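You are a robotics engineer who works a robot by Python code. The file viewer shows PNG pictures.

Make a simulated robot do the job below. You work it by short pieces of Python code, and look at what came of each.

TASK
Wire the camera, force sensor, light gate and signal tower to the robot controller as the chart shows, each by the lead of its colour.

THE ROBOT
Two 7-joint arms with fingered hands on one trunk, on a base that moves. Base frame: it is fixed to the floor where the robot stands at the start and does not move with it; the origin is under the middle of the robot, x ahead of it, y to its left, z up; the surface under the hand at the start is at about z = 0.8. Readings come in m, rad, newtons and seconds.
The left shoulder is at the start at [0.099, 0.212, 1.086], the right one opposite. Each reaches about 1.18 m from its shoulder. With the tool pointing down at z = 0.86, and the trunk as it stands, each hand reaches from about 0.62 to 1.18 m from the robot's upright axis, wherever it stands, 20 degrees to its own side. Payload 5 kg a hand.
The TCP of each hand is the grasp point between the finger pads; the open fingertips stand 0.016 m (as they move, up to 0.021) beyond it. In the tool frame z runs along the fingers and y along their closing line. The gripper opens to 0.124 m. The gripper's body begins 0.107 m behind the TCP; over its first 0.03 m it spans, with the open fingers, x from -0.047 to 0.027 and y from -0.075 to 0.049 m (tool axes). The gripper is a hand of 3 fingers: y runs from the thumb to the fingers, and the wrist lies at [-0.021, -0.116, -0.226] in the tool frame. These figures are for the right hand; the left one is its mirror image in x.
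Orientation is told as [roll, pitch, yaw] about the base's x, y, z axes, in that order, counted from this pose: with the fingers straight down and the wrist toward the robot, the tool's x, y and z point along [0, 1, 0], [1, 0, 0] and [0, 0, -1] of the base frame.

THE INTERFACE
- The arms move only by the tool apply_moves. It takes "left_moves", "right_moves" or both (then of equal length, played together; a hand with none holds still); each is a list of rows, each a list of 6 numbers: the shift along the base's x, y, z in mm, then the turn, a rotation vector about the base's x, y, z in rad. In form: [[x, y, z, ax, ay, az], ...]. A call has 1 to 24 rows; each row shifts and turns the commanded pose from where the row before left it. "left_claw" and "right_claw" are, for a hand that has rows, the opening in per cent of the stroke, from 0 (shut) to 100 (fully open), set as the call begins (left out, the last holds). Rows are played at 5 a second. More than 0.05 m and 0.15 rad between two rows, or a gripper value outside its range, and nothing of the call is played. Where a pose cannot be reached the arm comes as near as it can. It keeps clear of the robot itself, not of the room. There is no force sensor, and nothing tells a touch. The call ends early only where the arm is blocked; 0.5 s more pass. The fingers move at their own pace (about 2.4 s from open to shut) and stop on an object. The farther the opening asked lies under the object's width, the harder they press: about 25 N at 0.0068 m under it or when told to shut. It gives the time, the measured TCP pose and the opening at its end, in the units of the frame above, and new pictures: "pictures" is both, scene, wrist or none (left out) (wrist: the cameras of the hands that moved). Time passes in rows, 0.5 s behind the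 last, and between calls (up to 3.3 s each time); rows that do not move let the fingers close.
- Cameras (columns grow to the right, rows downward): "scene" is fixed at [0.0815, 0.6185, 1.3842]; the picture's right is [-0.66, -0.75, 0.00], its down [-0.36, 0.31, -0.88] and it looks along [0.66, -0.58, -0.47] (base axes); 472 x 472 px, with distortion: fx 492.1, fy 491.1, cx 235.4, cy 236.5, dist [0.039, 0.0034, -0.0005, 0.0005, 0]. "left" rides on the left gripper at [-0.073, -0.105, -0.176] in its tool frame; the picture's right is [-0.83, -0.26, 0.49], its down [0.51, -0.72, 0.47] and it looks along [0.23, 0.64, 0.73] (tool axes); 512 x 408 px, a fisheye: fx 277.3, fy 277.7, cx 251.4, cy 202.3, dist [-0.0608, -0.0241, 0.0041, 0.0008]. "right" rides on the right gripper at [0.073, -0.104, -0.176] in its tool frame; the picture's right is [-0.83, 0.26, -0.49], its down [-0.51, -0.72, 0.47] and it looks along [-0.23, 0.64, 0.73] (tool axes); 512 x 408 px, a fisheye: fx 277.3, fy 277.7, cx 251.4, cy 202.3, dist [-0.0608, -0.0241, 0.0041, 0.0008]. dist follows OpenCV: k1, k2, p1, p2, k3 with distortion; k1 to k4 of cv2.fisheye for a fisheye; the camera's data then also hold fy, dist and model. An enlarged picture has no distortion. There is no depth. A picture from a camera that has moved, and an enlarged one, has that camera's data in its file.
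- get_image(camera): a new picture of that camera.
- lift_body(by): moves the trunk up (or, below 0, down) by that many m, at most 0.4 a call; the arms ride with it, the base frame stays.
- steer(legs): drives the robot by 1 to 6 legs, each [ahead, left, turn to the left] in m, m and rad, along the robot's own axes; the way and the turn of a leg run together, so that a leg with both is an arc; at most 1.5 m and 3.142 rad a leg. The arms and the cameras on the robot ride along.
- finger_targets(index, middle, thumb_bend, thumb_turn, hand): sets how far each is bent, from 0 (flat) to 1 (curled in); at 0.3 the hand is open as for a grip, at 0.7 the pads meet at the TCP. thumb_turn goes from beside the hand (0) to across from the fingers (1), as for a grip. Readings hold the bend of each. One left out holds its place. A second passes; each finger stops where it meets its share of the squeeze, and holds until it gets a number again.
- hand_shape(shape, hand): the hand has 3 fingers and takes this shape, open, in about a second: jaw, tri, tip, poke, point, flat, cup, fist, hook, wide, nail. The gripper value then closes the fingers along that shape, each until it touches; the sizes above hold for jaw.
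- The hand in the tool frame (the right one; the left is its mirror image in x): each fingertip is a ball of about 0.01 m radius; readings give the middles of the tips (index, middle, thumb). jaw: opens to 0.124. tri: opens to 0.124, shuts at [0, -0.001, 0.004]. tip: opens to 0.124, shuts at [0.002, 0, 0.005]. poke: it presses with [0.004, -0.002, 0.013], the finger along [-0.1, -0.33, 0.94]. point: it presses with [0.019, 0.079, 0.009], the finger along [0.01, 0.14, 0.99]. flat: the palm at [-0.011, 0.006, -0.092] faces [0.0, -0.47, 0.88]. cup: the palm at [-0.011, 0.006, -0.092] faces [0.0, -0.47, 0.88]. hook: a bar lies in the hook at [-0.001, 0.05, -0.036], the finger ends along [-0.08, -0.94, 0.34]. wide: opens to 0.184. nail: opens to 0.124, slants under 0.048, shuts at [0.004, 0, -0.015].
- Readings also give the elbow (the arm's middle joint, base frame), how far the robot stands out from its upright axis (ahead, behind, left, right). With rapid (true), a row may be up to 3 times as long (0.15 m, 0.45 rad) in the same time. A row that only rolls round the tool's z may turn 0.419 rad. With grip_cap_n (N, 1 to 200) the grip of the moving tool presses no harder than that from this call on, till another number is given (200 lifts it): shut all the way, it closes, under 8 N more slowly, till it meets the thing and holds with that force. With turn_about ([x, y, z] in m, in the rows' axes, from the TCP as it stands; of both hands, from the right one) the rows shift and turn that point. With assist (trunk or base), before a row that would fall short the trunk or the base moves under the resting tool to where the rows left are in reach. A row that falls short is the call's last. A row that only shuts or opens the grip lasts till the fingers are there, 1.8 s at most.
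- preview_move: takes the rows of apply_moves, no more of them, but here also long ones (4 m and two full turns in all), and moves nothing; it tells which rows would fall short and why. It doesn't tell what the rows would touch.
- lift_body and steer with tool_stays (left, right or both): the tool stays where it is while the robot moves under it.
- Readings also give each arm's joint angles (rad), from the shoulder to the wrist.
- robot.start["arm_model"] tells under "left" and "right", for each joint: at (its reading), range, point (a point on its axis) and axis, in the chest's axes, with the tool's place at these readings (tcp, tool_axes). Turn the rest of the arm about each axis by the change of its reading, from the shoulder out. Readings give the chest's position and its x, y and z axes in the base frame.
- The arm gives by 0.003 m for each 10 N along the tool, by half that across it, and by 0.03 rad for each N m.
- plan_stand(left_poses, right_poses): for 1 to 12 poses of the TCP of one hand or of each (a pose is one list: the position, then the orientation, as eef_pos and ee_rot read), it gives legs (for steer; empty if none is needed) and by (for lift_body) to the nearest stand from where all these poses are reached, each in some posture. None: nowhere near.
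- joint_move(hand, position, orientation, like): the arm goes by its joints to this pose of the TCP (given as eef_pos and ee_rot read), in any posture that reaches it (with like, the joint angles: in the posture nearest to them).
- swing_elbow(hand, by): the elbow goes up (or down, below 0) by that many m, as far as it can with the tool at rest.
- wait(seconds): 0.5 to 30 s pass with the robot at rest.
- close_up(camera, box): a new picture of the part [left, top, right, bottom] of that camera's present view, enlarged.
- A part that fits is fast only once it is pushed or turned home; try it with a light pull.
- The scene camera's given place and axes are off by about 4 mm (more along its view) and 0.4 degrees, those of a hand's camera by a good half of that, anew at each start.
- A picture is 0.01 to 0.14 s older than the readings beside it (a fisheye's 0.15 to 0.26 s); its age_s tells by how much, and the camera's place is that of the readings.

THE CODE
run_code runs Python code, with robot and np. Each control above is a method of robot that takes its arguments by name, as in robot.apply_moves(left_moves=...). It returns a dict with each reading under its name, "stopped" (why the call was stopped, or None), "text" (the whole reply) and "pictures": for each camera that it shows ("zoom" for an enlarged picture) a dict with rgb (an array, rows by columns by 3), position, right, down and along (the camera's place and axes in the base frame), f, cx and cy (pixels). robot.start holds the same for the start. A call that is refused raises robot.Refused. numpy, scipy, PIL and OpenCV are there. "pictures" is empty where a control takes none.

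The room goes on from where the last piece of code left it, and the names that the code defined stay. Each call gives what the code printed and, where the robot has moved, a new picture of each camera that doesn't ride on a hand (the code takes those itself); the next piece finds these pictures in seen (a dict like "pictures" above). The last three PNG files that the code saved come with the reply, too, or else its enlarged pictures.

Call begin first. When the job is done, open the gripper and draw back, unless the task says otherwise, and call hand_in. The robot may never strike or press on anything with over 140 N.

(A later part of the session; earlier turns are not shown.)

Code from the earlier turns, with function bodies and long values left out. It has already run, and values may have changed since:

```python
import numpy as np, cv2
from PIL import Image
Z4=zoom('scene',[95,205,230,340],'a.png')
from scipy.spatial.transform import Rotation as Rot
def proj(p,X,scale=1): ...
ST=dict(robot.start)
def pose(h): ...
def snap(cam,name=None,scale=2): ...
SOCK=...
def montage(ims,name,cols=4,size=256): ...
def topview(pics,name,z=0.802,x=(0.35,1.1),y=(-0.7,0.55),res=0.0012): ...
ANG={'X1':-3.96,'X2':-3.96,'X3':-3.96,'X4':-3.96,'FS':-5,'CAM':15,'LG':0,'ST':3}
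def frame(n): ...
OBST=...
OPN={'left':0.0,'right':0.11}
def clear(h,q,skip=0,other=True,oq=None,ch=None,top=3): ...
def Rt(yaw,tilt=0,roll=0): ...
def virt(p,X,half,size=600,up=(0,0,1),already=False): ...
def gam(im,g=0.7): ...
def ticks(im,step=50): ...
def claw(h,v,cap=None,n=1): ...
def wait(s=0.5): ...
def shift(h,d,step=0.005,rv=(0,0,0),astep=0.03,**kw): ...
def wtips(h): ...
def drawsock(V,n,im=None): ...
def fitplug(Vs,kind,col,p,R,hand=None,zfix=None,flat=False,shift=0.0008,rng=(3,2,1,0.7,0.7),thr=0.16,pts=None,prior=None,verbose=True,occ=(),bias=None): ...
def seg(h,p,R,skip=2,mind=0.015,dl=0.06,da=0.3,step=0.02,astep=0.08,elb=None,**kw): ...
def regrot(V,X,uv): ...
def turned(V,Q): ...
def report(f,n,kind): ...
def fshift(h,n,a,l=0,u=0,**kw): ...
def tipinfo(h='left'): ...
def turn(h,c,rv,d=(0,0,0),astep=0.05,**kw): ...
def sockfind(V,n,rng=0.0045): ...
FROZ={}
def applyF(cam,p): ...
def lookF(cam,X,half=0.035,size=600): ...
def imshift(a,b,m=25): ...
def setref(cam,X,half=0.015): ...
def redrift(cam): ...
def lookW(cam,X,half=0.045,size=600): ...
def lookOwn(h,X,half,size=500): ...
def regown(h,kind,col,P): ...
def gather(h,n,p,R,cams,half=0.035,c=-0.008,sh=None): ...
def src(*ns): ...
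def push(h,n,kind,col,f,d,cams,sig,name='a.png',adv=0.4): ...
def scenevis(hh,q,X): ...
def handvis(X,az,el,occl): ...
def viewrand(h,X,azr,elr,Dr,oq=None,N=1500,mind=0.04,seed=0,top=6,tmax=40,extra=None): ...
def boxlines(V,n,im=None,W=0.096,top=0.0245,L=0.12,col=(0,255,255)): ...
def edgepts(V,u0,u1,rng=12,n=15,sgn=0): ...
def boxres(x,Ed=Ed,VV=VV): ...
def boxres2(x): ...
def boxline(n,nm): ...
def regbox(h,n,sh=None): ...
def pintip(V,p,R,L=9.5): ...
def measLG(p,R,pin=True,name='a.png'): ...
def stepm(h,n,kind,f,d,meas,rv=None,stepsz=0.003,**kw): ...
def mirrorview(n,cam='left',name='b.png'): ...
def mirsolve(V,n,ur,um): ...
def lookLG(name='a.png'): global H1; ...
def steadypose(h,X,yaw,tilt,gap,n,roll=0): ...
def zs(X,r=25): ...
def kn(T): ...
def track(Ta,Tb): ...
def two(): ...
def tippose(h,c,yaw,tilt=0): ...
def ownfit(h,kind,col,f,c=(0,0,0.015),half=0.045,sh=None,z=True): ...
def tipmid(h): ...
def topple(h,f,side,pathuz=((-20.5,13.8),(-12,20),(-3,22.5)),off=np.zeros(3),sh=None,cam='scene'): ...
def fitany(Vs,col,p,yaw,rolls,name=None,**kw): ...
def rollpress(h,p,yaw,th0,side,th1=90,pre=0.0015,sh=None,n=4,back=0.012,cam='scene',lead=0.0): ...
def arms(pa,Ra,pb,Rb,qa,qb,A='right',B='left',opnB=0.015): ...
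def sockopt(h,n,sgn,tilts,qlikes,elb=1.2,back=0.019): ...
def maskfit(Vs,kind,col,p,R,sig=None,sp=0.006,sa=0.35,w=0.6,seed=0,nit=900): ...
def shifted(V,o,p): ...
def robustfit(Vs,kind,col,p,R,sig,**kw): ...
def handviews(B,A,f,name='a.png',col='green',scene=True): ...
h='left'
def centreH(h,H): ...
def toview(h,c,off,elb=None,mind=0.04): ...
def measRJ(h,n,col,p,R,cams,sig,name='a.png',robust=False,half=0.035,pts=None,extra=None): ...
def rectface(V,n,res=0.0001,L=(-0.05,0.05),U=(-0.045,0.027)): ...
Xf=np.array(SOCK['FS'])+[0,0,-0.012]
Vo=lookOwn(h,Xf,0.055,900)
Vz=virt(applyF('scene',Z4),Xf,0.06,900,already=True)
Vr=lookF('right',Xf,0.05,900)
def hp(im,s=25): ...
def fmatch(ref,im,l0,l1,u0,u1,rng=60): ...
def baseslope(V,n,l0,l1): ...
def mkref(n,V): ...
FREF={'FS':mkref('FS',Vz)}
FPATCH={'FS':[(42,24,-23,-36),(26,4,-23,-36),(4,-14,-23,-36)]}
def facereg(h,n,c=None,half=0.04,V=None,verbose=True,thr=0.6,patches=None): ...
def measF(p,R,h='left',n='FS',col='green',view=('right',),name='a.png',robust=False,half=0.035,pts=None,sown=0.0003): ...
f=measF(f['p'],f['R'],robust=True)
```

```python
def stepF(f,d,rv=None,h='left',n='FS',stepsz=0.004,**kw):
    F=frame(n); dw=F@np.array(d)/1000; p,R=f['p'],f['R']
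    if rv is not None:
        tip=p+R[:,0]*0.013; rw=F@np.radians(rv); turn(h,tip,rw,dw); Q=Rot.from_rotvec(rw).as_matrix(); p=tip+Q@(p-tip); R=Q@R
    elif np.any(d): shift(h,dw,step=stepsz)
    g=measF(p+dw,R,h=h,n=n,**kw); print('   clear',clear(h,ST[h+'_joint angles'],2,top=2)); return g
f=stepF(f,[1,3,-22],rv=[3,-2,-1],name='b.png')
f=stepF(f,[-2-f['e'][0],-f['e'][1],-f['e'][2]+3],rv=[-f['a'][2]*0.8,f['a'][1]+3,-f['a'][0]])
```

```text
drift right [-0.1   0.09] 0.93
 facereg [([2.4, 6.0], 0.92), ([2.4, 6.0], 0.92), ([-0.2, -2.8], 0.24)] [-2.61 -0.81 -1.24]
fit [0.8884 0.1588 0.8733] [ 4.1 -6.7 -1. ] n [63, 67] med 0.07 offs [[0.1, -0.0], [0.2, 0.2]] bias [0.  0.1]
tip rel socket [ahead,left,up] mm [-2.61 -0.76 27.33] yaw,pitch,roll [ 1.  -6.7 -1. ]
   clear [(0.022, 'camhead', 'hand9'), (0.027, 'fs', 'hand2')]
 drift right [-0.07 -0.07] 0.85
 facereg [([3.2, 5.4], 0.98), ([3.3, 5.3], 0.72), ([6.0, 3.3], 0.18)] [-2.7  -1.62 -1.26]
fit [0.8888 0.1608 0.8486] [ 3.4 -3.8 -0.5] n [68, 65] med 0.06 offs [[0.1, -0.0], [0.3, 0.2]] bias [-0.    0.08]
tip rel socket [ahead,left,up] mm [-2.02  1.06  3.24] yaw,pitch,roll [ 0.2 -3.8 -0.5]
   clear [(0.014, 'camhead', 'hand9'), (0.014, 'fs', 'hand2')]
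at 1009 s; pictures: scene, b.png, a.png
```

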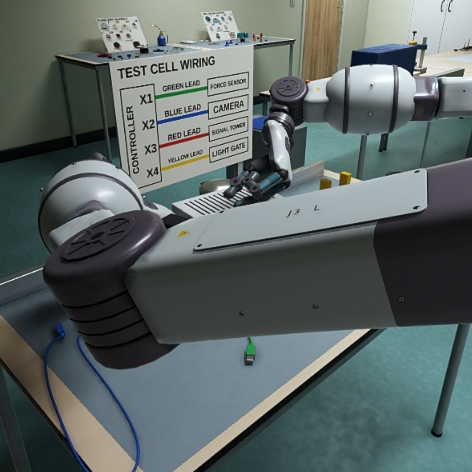

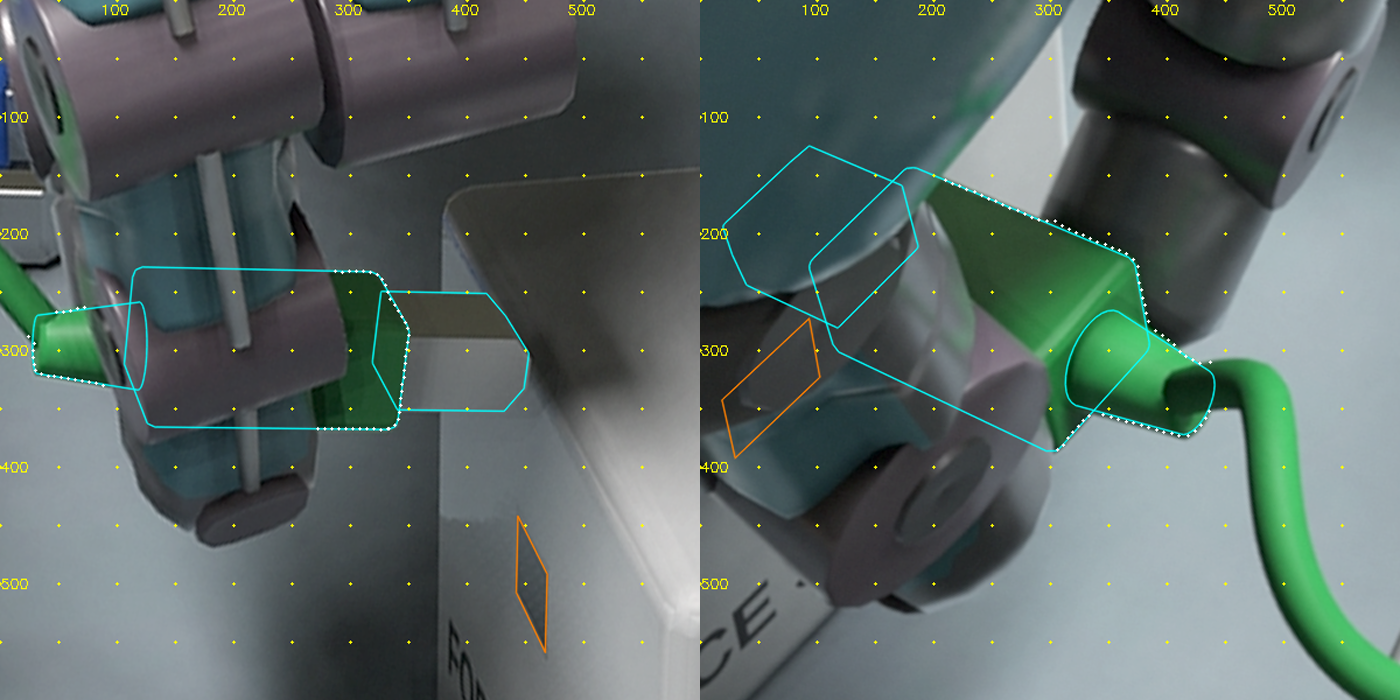

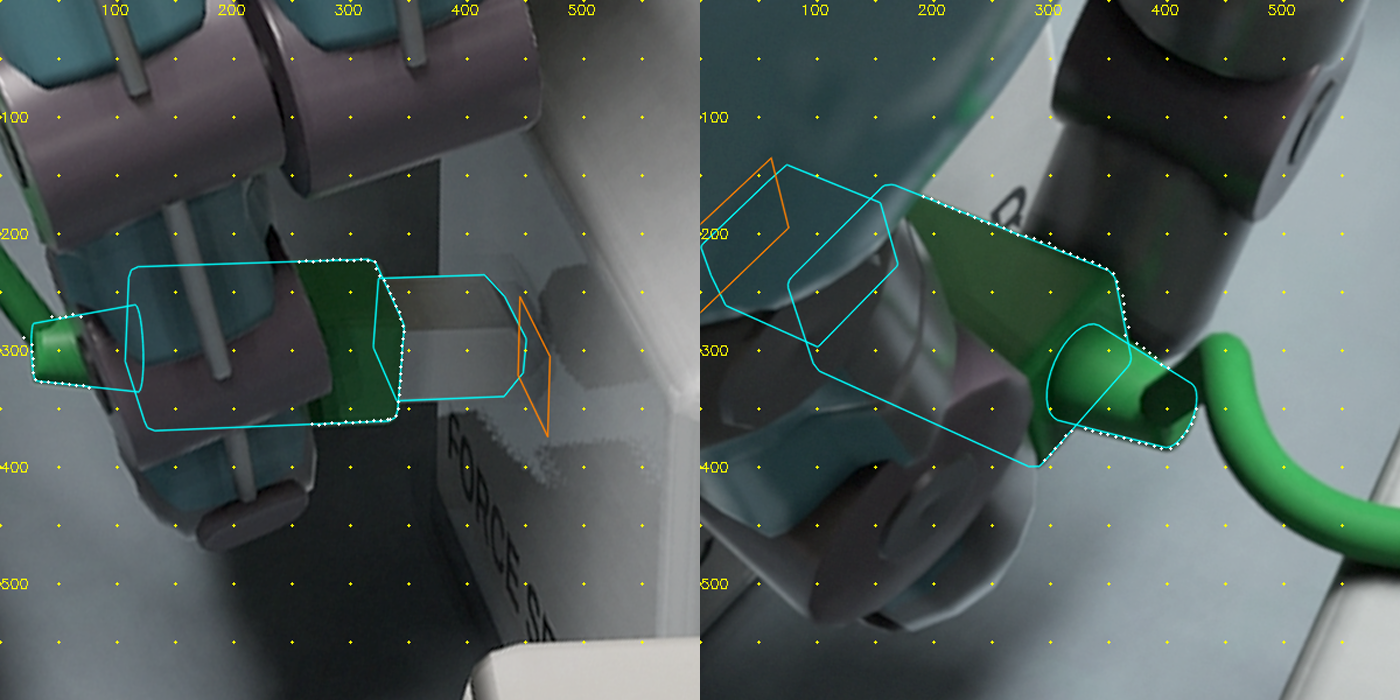

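```python
def alignF(f,gap=1.0,tol=0.35,maxit=4,gain=0.8,**kw):
    for i in range(maxit):
        e=f['e']
        if abs(e[1])<tol and abs(e[2])<tol and abs(e[0]+gap)<0.8: break
        d=np.array([-e[0]-gap,-gain*e[1],-gain*e[2]]); f=stepF(f,d,stepsz=0.003,**kw)
        if np.linalg.norm(d)>1.8 and np.linalg.norm(f['e']-e)<0.3*np.linalg.norm(d): print('BLOCKED?'); break
    return f
f=stepF(f,[0.5,-0.8,-2.6],rv=[0.5,-2,0],name='b.png'); f=alignF(f)
```

```text
drift right [ 0.01 -0.05] 0.84
 facereg [([1.2, 2.9], 0.99), ([1.2, 2.9], 0.7), ([4.3, -0.5], 0.15)] [-1.43 -0.42 -0.92]
fit [0.8889 0.1602 0.8452] [ 3.  -2.   0.1] n [67, 67] med 0.07 offs [[0.1, -0.0], [0.2, 0.1]] bias [-0.03  0.1 ]
tip rel socket [ahead,left,up] mm [-1.88  0.38  0.28] yaw,pitch,roll [-0.2 -2.   0.1]
   clear [(0.01, 'camhead', 'hand9'), (0.015, 'fs', 'hand2')]
shift [ 0.9 -0.3 -0.2] got [ 0.1 -0.8 -1.1] at [0.8723 0.1603 0.8486] w 0.0107
 drift right [0.14 0.21] 0.82
 facereg [([1.0, 2.1], 0.99), ([1.0, 2.1], 0.7), ([-5.8, -3.3], 0.15)] [-1.06 -0.42 -0.64]
fit [0.8895 0.1598 0.8446] [ 4.2 -2.   0.2] n [67, 66] med 0.06 offs [[0.1, -0.0], [0.2, 0.1]] bias [-0.02  0.1 ]
tip rel socket [ahead,left,up] mm [-1.32  0.14 -0.34] yaw,pitch,roll [ 1.  -2.   0.2]
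   clear [(0.011, 'camhead', 'hand9'), (0.015, 'fs', 'hand2')]
at 1011 s; pictures: scene, b.png, a.png
```

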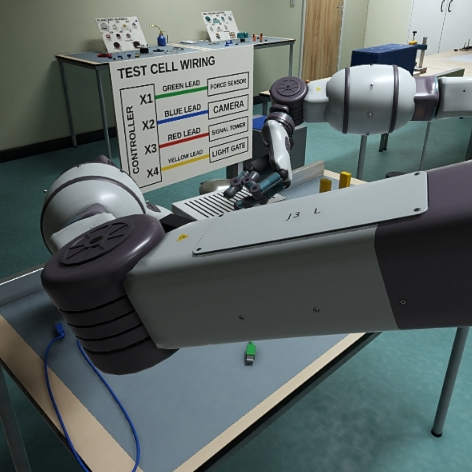

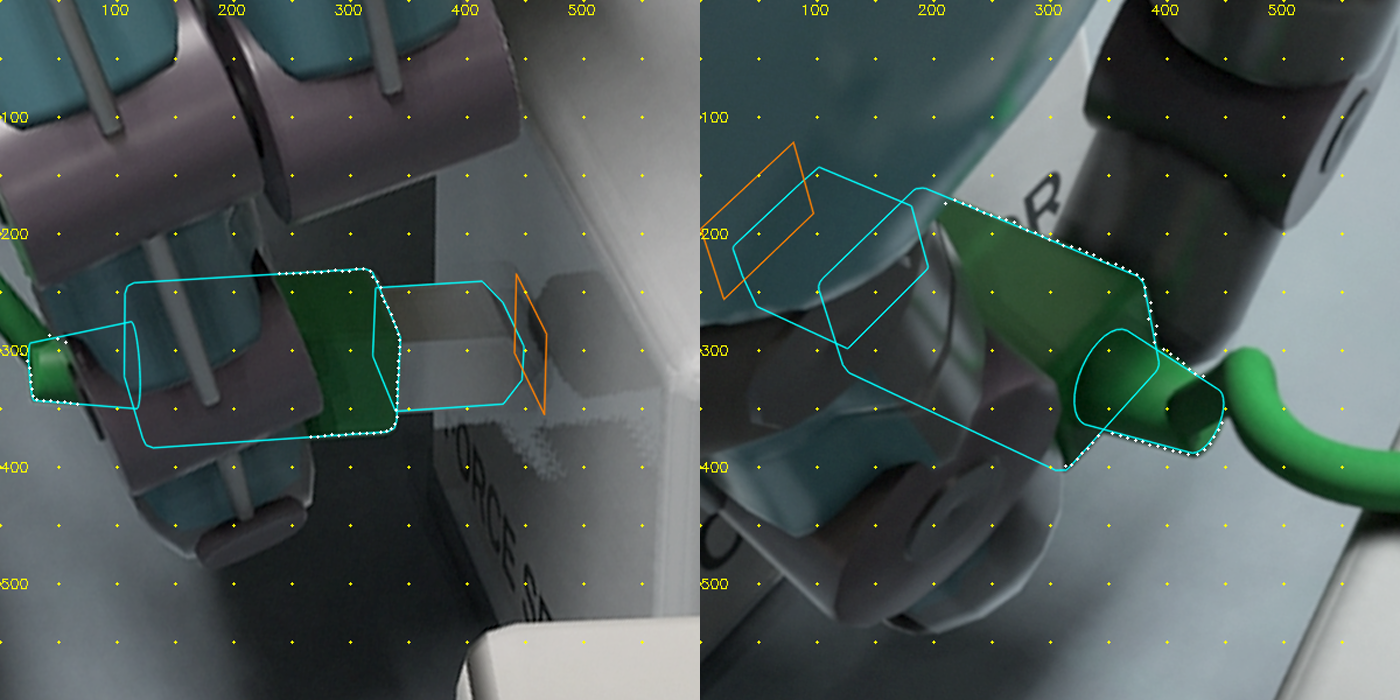

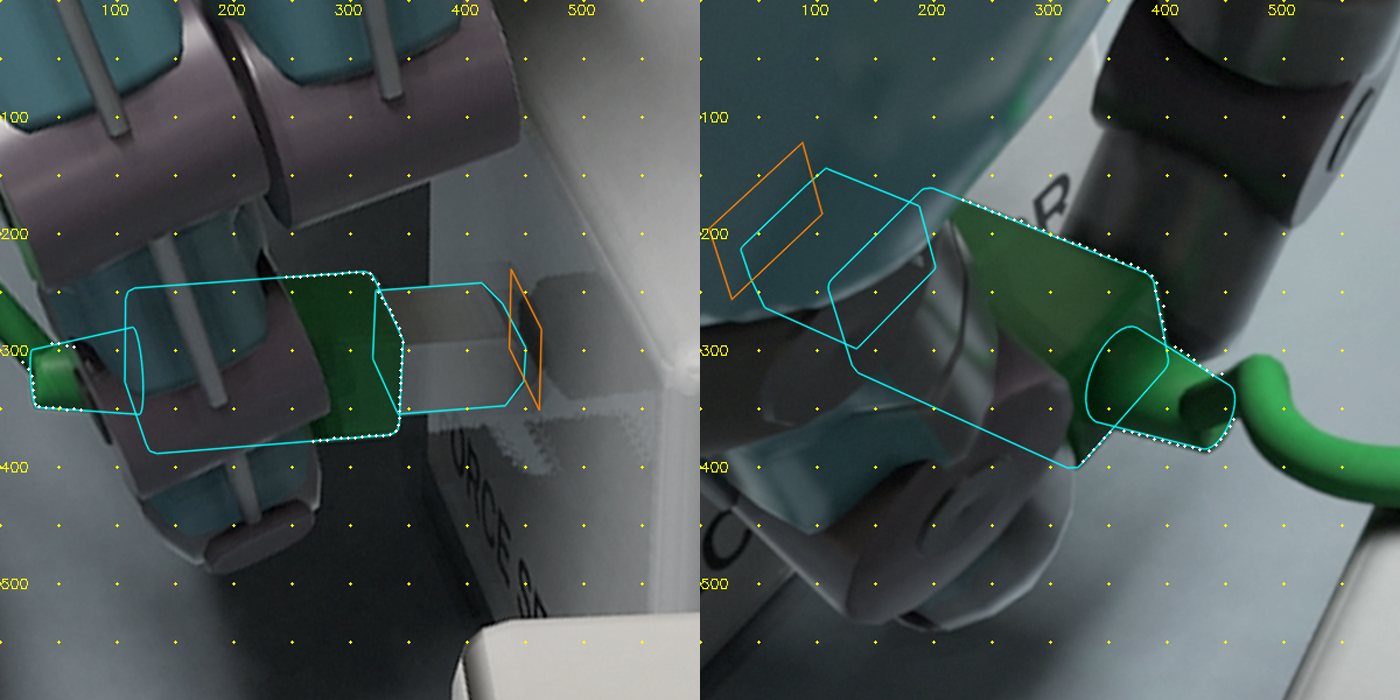

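```python
FPATCH['FS']=[(42,24,-23,-36),(42,32,-23,-36)]
f=stepF(f,[3,0,0.2],stepsz=0.001,name='b.png'); f=stepF(f,[3,0,0],stepsz=0.001); tipinfo(h)
```

```text
shift [3.  0.2 0.2] got [4.3 0.2 0.7] at [0.8766 0.1605 0.8493] w 0.0107
 drift right [0.04 0.06] 0.79
 facereg [([1.8, 3.0], 0.99), ([1.8, 3.0], 0.99)] [-1.53 -1.05 -0.77]
fit [0.893  0.1597 0.8453] [ 4.5 -2.4  0.1] n [66, 67] med 0.07 offs [[0.1, -0.0], [0.2, 0.1]] bias [-0.02  0.09]
tip rel socket [ahead,left,up] mm [ 2.08 -0.05  0.3 ] yaw,pitch,roll [ 1.3 -2.4  0.1]
   clear [(0.012, 'fs', 'hand2'), (0.014, 'camhead', 'hand9')]
shift [3.  0.2 0. ] got [1.  0.3 0.5] at [0.8776 0.1608 0.8498] w 0.0108
 drift right [0.07 0.09] 0.78
 facereg [([1.2, 2.4], 0.99), ([1.2, 2.4], 0.99)] [-1.19 -0.61 -0.66]
fit [0.8944 0.16   0.8455] [ 3.6 -2.8  0.2] n [67, 68] med 0.06 offs [[0.1, -0.0], [0.2, 0.2]] bias [-0.03  0.11]
tip rel socket [ahead,left,up] mm [ 3.56 -0.03  0.36] yaw,pitch,roll [ 0.5 -2.8  0.2]
   clear [(0.009, 'fs', 'hand2'), (0.016, 'camhead', 'hand9')]
t 1013.8 w 0.0108 [-0.0037  0.014   0.0055] [-0.0024 -0.0145  0.0031] d 28.6
at 1014 s; pictures: scene, b.png, a.png
```

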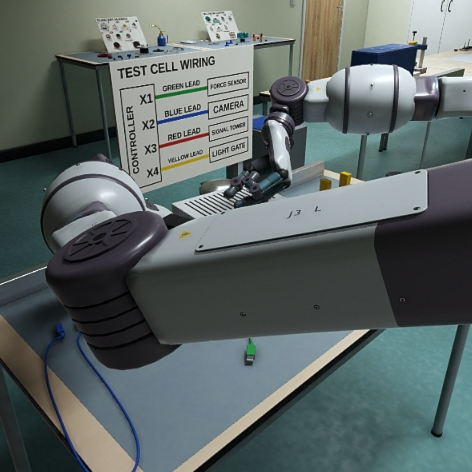

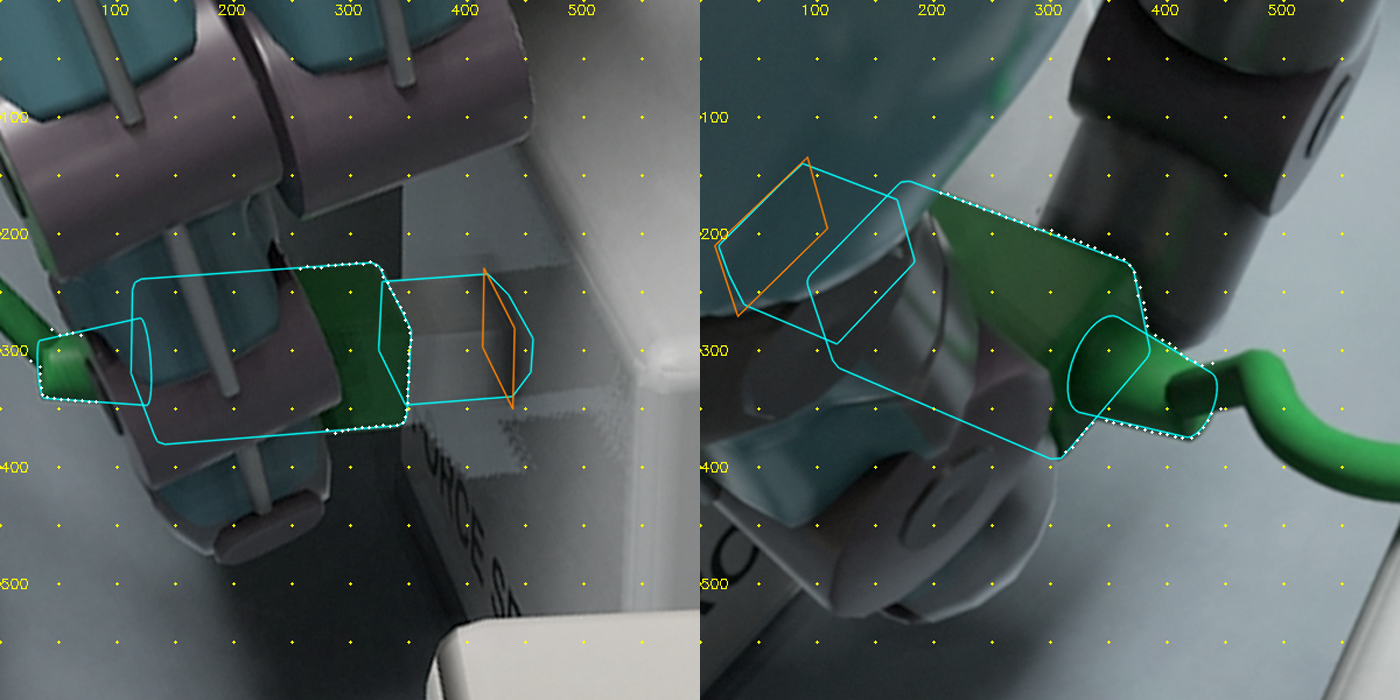

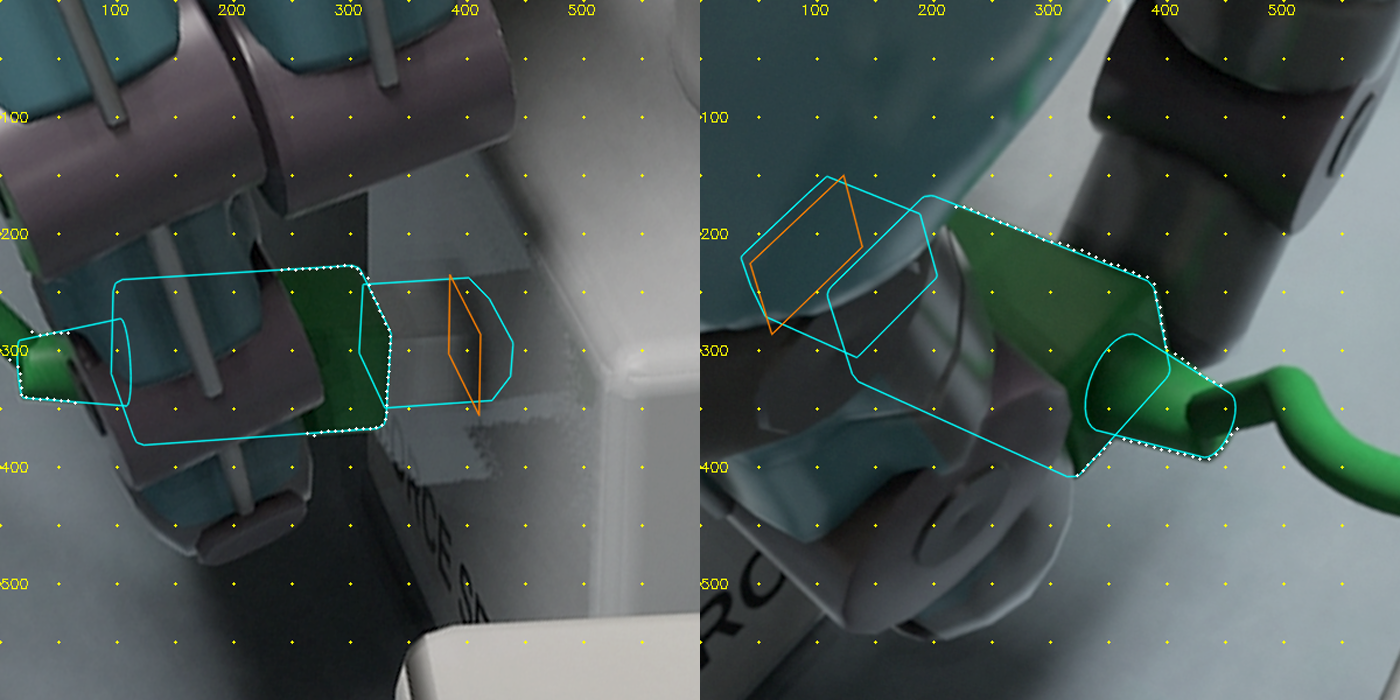

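```python
claw(h,0,cap=25)
def pushF(f,d,adv=0.5,h='left',n='FS',**kw):
    F=frame(n); shift(h,F@np.array(d)/1000,step=0.0015); rem=13-f['e'][0]
    g=measF(f['p']+F[:,0]*min(rem,d[0]*adv)/1000,f['R'],h=h,n=n,**kw); w=wtips(h); print('   pinch in plug',(g['R'].T@((w[0]+w[2])/2-g['p'])*1000).round(1),'w',ST[h+'_gripper_width']); return g
f=pushF(f,[3,0,-0.5],name='b.png'); f=pushF(f,[3,0,0])
```

```text
shift [ 3.   0.2 -0.5] got [-1.7 -2.2 -1. ] at [0.8791 0.1603 0.8494] w 0.0104
 drift right [-0.04  0.06] 0.70
 facereg [([0.0, 1.5], 0.98), ([0.1, 1.5], 0.98)] [-0.67  0.26 -0.57]
fit [0.8975 0.1599 0.8454] [ 2.  -2.1 -1. ] n [66, 65] med 0.05 offs [[0.1, -0.1], [0.4, 0.3]] bias [-0.02  0.1 ]
tip rel socket [ahead,left,up] mm [ 6.67 -0.62  0.44] yaw,pitch,roll [-1.2 -2.1 -1. ]
   pinch in plug [-19.4   2.4  -0.7] w 0.0104
shift [3.  0.2 0. ] got [ 3.9  0.2 -0.1] at [0.883  0.1605 0.8493] w 0.0102
 drift right [0.33 0.34] 0.68
 facereg [([1.2, 4.5], 0.99), ([1.2, 4.5], 0.99)] [-2.09 -0.16 -1.41]
fit [0.8987 0.1603 0.8452] [ 2.4 -1.7 -1.1] n [67, 67] med 0.05 offs [[0.1, -0.1], [0.4, 0.2]] bias [-0.01  0.09]
tip rel socket [ahead,left,up] mm [ 7.86 -0.2   0.36] yaw,pitch,roll [-0.7 -1.7 -1.1]
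   pinch in plug [-16.9   1.7  -0.7] w 0.0102
at 1017 s; pictures: scene, b.png, a.png
```

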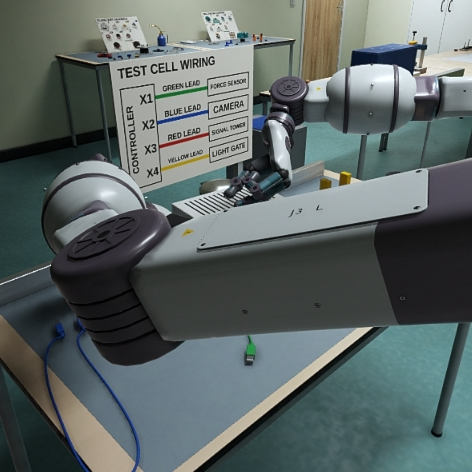

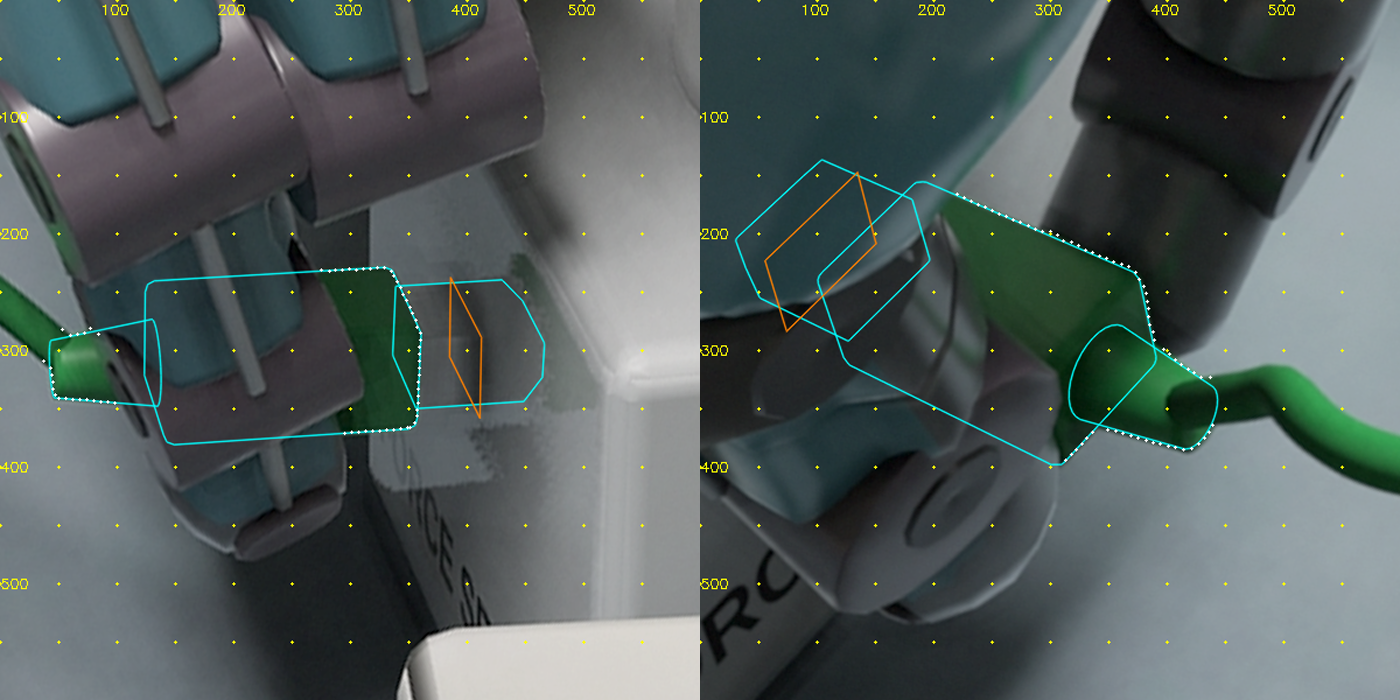

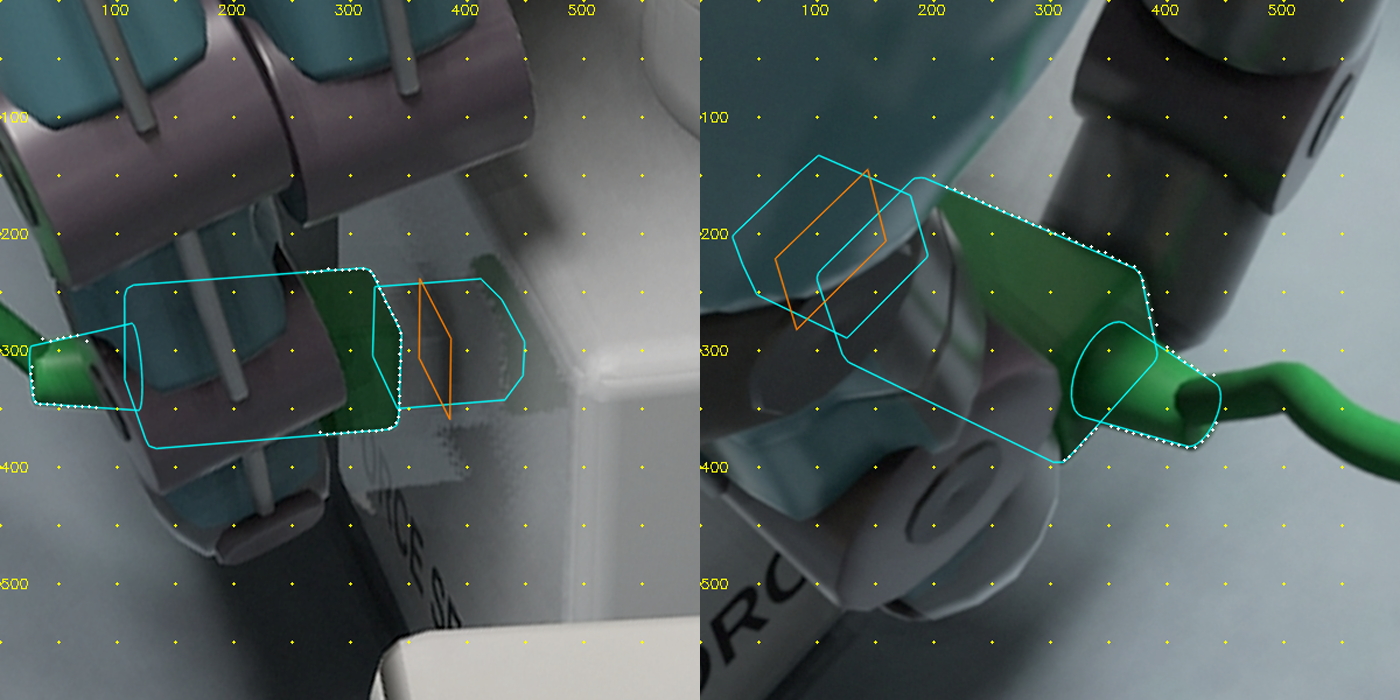

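```python
setref('right',*FROZ['right']['ref'][:2]); XC=np.array([0.872,0.022,0.897]); C0=lookF('right',XC,0.012,300)['rgb']
def slide(): d,s=imshift(C0,lookF('right',XC,0.012,300)['rgb']); print('   fixed corner moved in view (mm)',(d*0.08).round(2),'%.2f'%s); return d*0.08
f=pushF(f,[3,0,0],name='b.png'); d=slide()
if abs(d[0])<0.7 and f['e'][0]<12.3: f=pushF(f,[3,0,0]); d=slide()
```

```text
shift [3.  0.2 0. ] got [ 2.2 -0.3 -2. ] at [0.8852 0.1602 0.8473] w 0.0102
 drift right [0.23 0.17] 0.85
 facereg [([1.7, 3.5], 0.98), ([1.7, 3.5], 0.98)] [-1.71 -0.82 -0.91]
fit [0.8998 0.1605 0.8449] [ 3.5 -1.2 -1.4] n [68, 67] med 0.05 offs [[0.1, -0.0], [0.3, 0.2]] bias [-0.02  0.07]
tip rel socket [ahead,left,up] mm [8.97 0.14 0.12] yaw,pitch,roll [ 0.4 -1.2 -1.4]
   pinch in plug [-17.5   2.   -2.8] w 0.0102
   fixed corner moved in view (mm) [ 0.09 -0.04] 0.95
shift [3.  0.2 0. ] got [3.2 1.8 0.9] at [0.8884 0.162  0.8482] w 0.01
 drift right [0.33 0.2 ] 0.90
 facereg [([1.7, 4.6], 0.98), ([1.6, 4.6], 0.98)] [-2.15 -0.51 -1.28]
fit [0.8999 0.1608 0.8449] [-0.  -0.1  0.8] n [65, 75] med 0.05 offs [[0.1, -0.1], [0.3, 0.2]] bias [-0.02  0.06]
tip rel socket [ahead,left,up] mm [ 9.08 -0.3   0.42] yaw,pitch,roll [-3.2 -0.1  0.8]
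   pinch in plug [-17.4   1.6  -2.6] w 0.01
   fixed corner moved in view (mm) [0.09 0.08] 0.94
at 1020 s; pictures: scene, b.png, a.png
```

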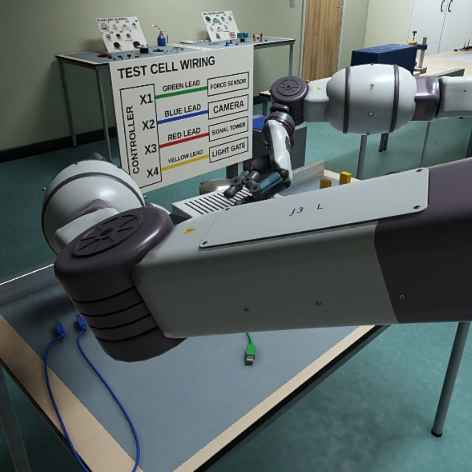

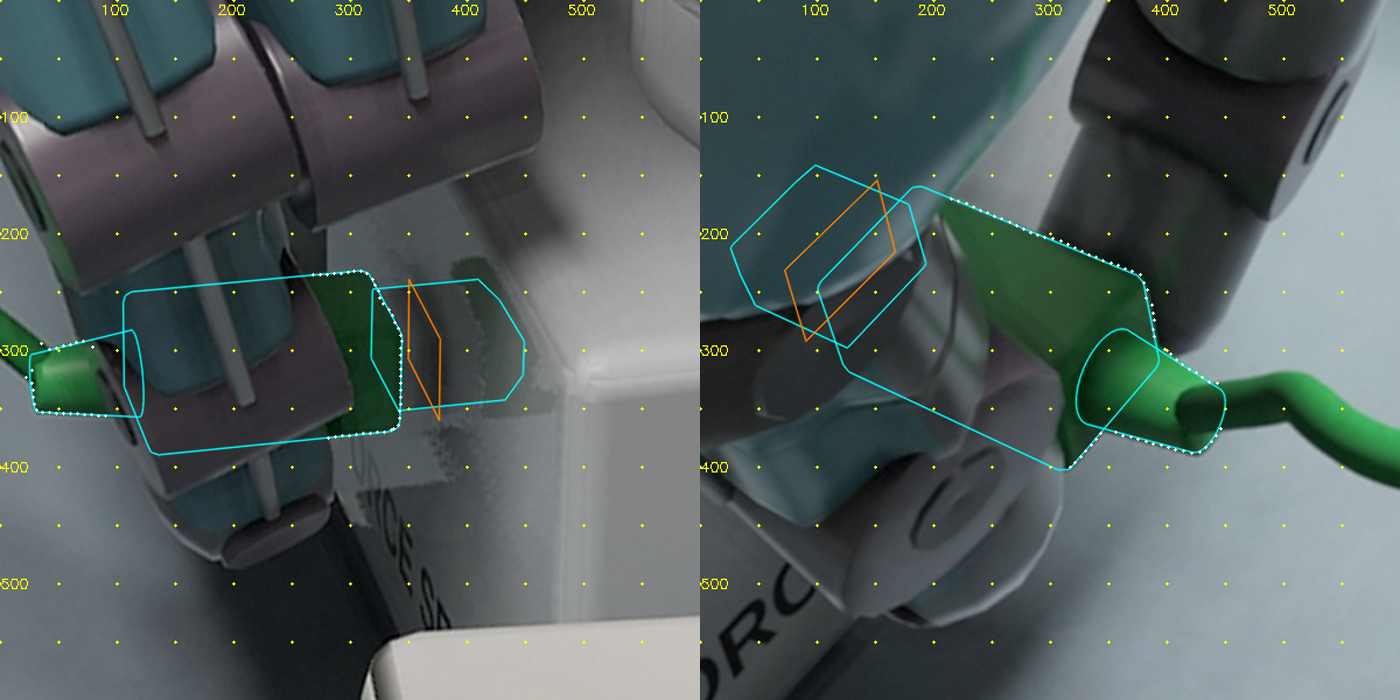

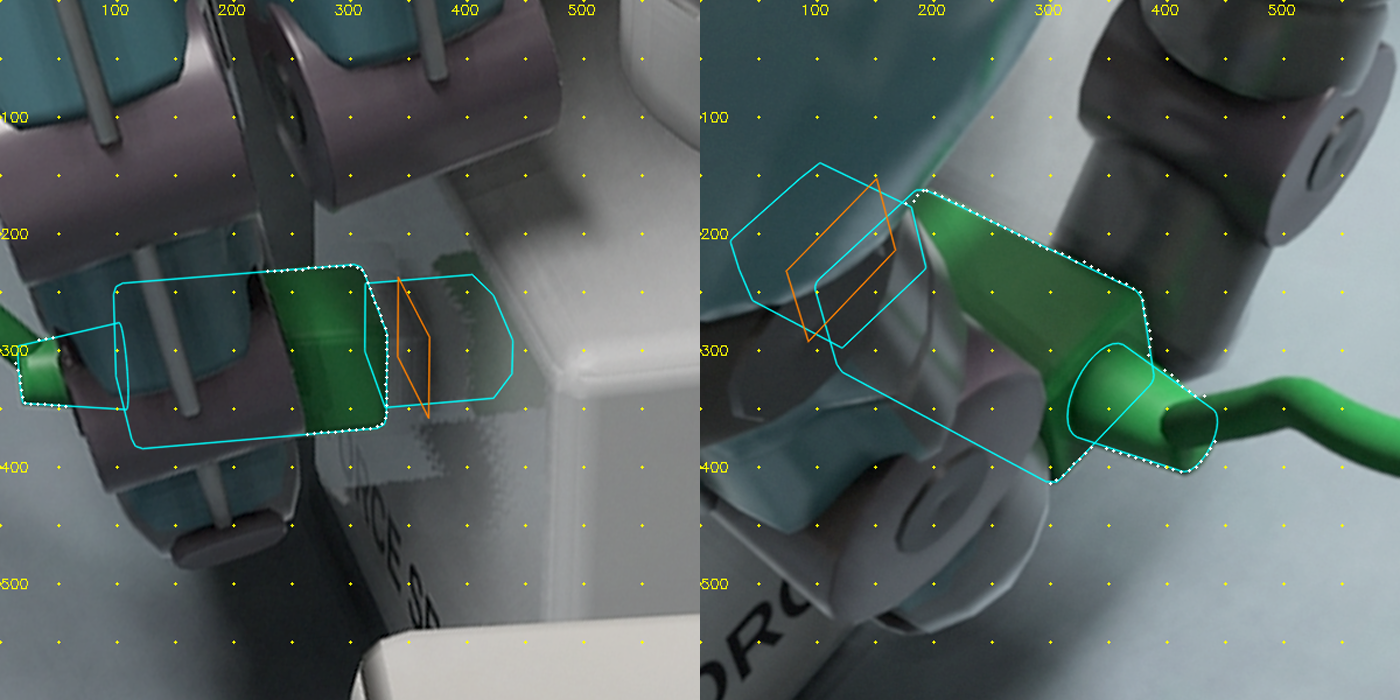

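```python
f=pushF(f,[2,-1.8,0],name='b.png',adv=0.3); d=slide(); tipinfo(h)
if abs(d[0])<0.7 and f['e'][0]<12.3: f=pushF(f,[2,-0.5,0],adv=0.6); d=slide(); tipinfo(h)
```

```text
shift [ 2.1 -1.7  0. ] got [ 2.6 -1.2  0.8] at [0.891  0.1608 0.849 ] w 0.01
 drift right [-0.44 -0.16] 0.65
 facereg [([2.6, 5.6], 0.98), ([2.6, 5.6], 0.98)] [-2.65 -1.17 -1.35]
fit [0.904 0.16  0.845] [ 4.1 -0.5 -0.6] n [66, 71] med 0.06 offs [[0.1, -0.1], [0.4, 0.2]] bias [-0.04  0.1 ]
tip rel socket [ahead,left,up] mm [13.11 -0.44  0.43] yaw,pitch,roll [ 0.9 -0.5 -0.6]
   pinch in plug [-17.    2.6  -1.6] w 0.01
   fixed corner moved in view (mm) [ 0.15 -0.01] 0.95
t 1021.1 w 0.01 [-0.006   0.0131  0.0054] [-0.0041 -0.0153  0.0037] d 28.5
at 1021 s; pictures: scene, b.png
```

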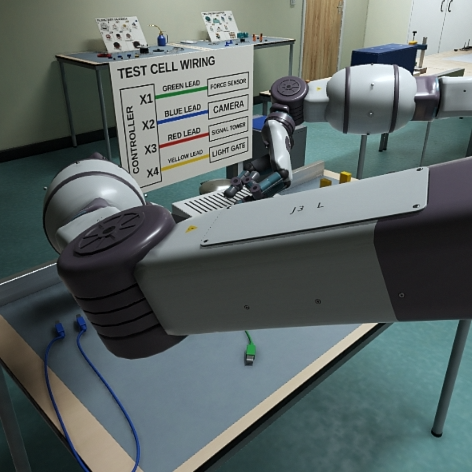

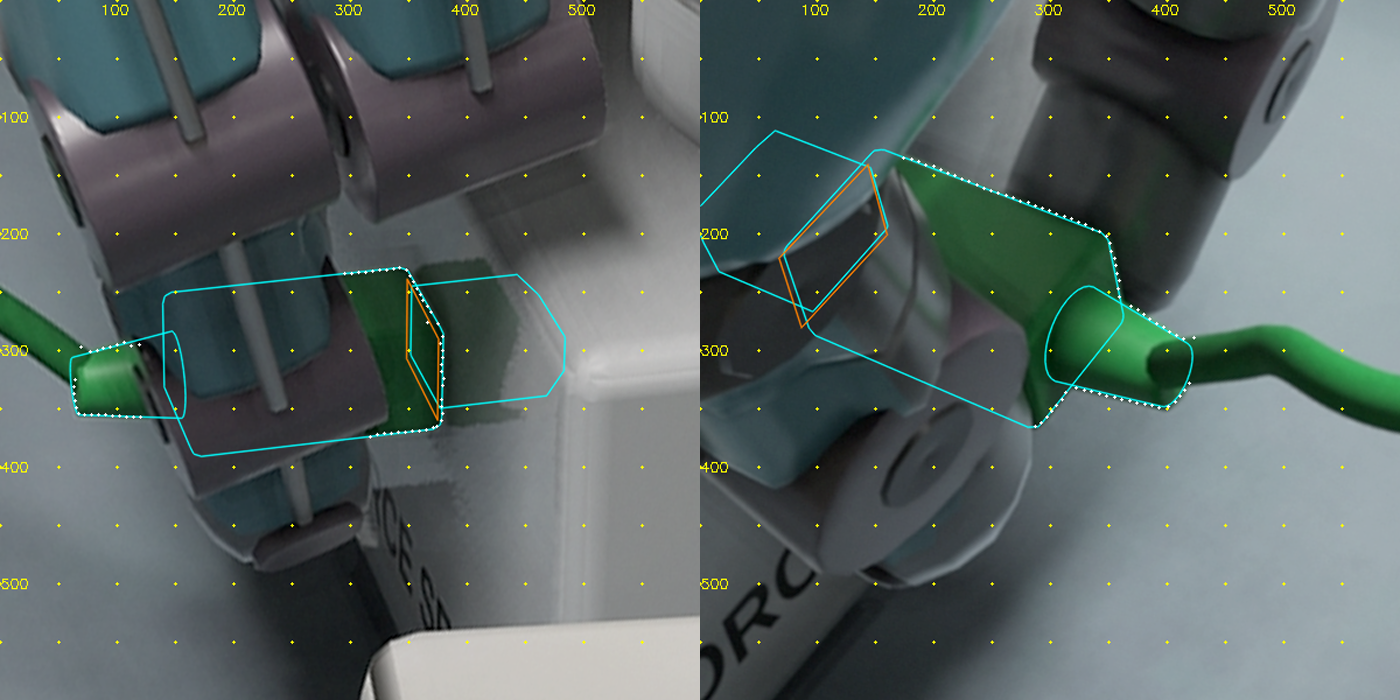

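```python
setref('right',*FROZ['right']['ref'][:2])
fshift(h,'FS',-5,1,0,step=0.002); claw(h,0,cap=4); fshift(h,'FS',-3,0,0,step=0.0015)
f=measF(f['p'],f['R'],name='b.png'); slide()
claw(h,22,cap=200); wait(0.5); OPN[h]=0.016
p,R=pose(h); seg(h,p+[0.001,0,0.02],R,skip=2,mind=0.002,step=0.007); turn(h,tipmid(h),frame('FS')@np.radians([0,5,0]),[0.002,0,0.012]); print(clear(h,ST['left_joint angles'],0))
p,R=pose(h); seg(h,p+[0.005,0,0.04],R,skip=0,mind=0.005,step=0.012); wait(0.5)
redrift('right'); V=lookF('right',np.array(SOCK['FS'])+[-0.03,0,0.01],0.06,700); montage([gam(V['rgb'])],'a.png',1,700)
OBST['grnFS']=('box',np.array(SOCK['FS'])-frame('FS')[:,0]*0.022,frame('FS'),np.array([0.022,0.0075,0.006]))
```

```text
shift [-5.   0.7  0. ] got [-1.5  0.2 -0.4] at [0.8895 0.161  0.8486] w 0.0097
shift [-3.  -0.2  0. ] got [-2.2 -0.2  0.1] at [0.8855 0.1593 0.8484] w 0.0105
 drift right [-0.84 -0.98] 0.78
 facereg [([-0.1, 2.7], 0.99), ([-0.1, 2.7], 0.99)] [-1.17  0.66 -1.03]
fit [0.904  0.16   0.8449] [ 3.6 -0.4 -0.5] n [62, 68] med 0.06 offs [[0.1, -0.1], [0.3, 0.2]] bias [-0.03  0.09]
tip rel socket [ahead,left,up] mm [13.1  -0.49  0.36] yaw,pitch,roll [ 0.5 -0.4 -0.5]
   fixed corner moved in view (mm) [-0.29 -0.18] 0.87
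left [0.8872 0.1603 0.8677] [ 11.2  -2.2 -85.5] w 0.0252 q [1.548, 0.579, -1.264, 1.073, 1.815, -1.021, -1.288] elb [0.4466, 0.4449, 1.1363] t 1027.6
  clear [(0.011, 'fs', 'hand2'), (0.021, 'fsdisc', 'hand5')]
[(0.002, 'fs', 'hand0'), (0.021, 'fsdisc', 'hand2'), (0.037, 'camhead', 'hand9')]
left [0.8946 0.1583 0.9211] [  6.3  -2.3 -85. ] w 0.0252 q [1.62, 0.545, -1.257, 1.0, 1.857, -1.148, -1.243] elb [0.4655, 0.4273, 1.1673] t 1030.6
  clear [(0.022, 'fsdisc', 'hand0'), (0.037, 'fs', 'hand0')]
 drift right [0.14 0.16] 0.42
at 1031 s; pictures: scene, b.png, a.png
```

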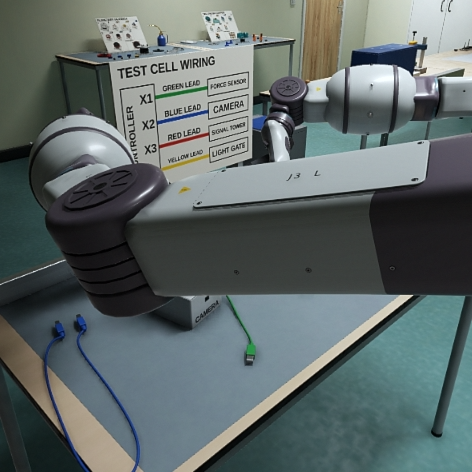

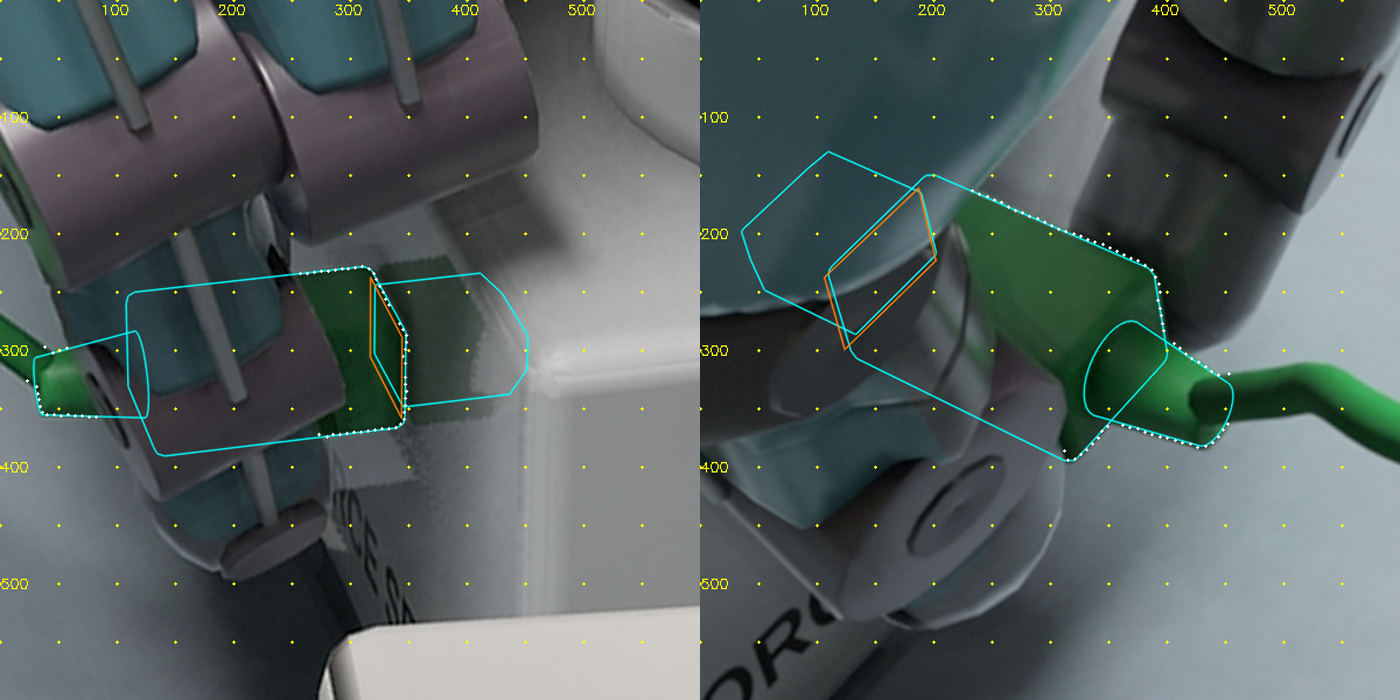

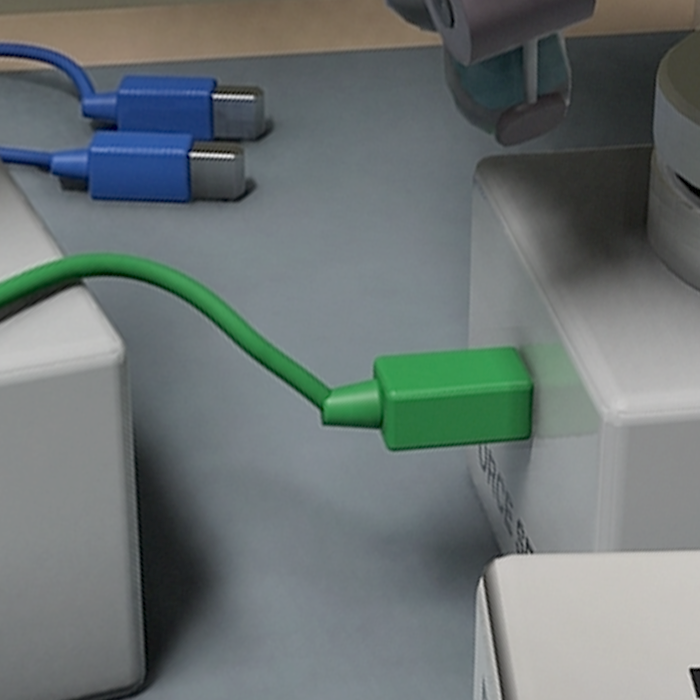

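```python
p,R=pose(h); seg(h,p+[-0.005,0.02,0.1],R,skip=0,mind=0.012,step=0.02); seg(h,[0.80,0.36,1.12],Rt(-60),skip=0,mind=0.03,elb=1.2); wait(0.5)
P=snap('right'); S=snap('scene','c.png'); topview([(S,-1,1)],'b.png',x=(0.45,0.95),y=(-0.15,0.35),res=0.0007)
V=lookF('scene',[0.575,0.165,0.806],0.05,600); montage([ticks(V['rgb']),ticks(lookW('right',[0.575,0.165,0.806],0.05,600)['rgb'])],'a.png',2,600)
```

```text
left [0.8902 0.1798 1.0207] [  6.3  -2.3 -85. ] w 0.0252 q [1.726, 0.607, -1.255, 1.079, 1.885, -1.236, -1.161] elb [0.4618, 0.4599, 1.2187] t 1033.1
  clear [(0.071, 'camhead', 'hand0'), (0.11, 'fsdisc', 'hand0')]
left [0.799  0.3593 1.1209] [ -0.1  -0.1 -60. ] w 0.0252 q [1.59, 0.929, -0.885, 1.389, 1.686, -1.405, -0.674] elb [0.3545, 0.5765, 1.212] t 1038.7
  clear [(0.166, 'camhead', 'hand0'), (0.17, 'scenecam', 'upper4')]
at 1039 s; pictures: scene, c.png, b.png, a.png
```

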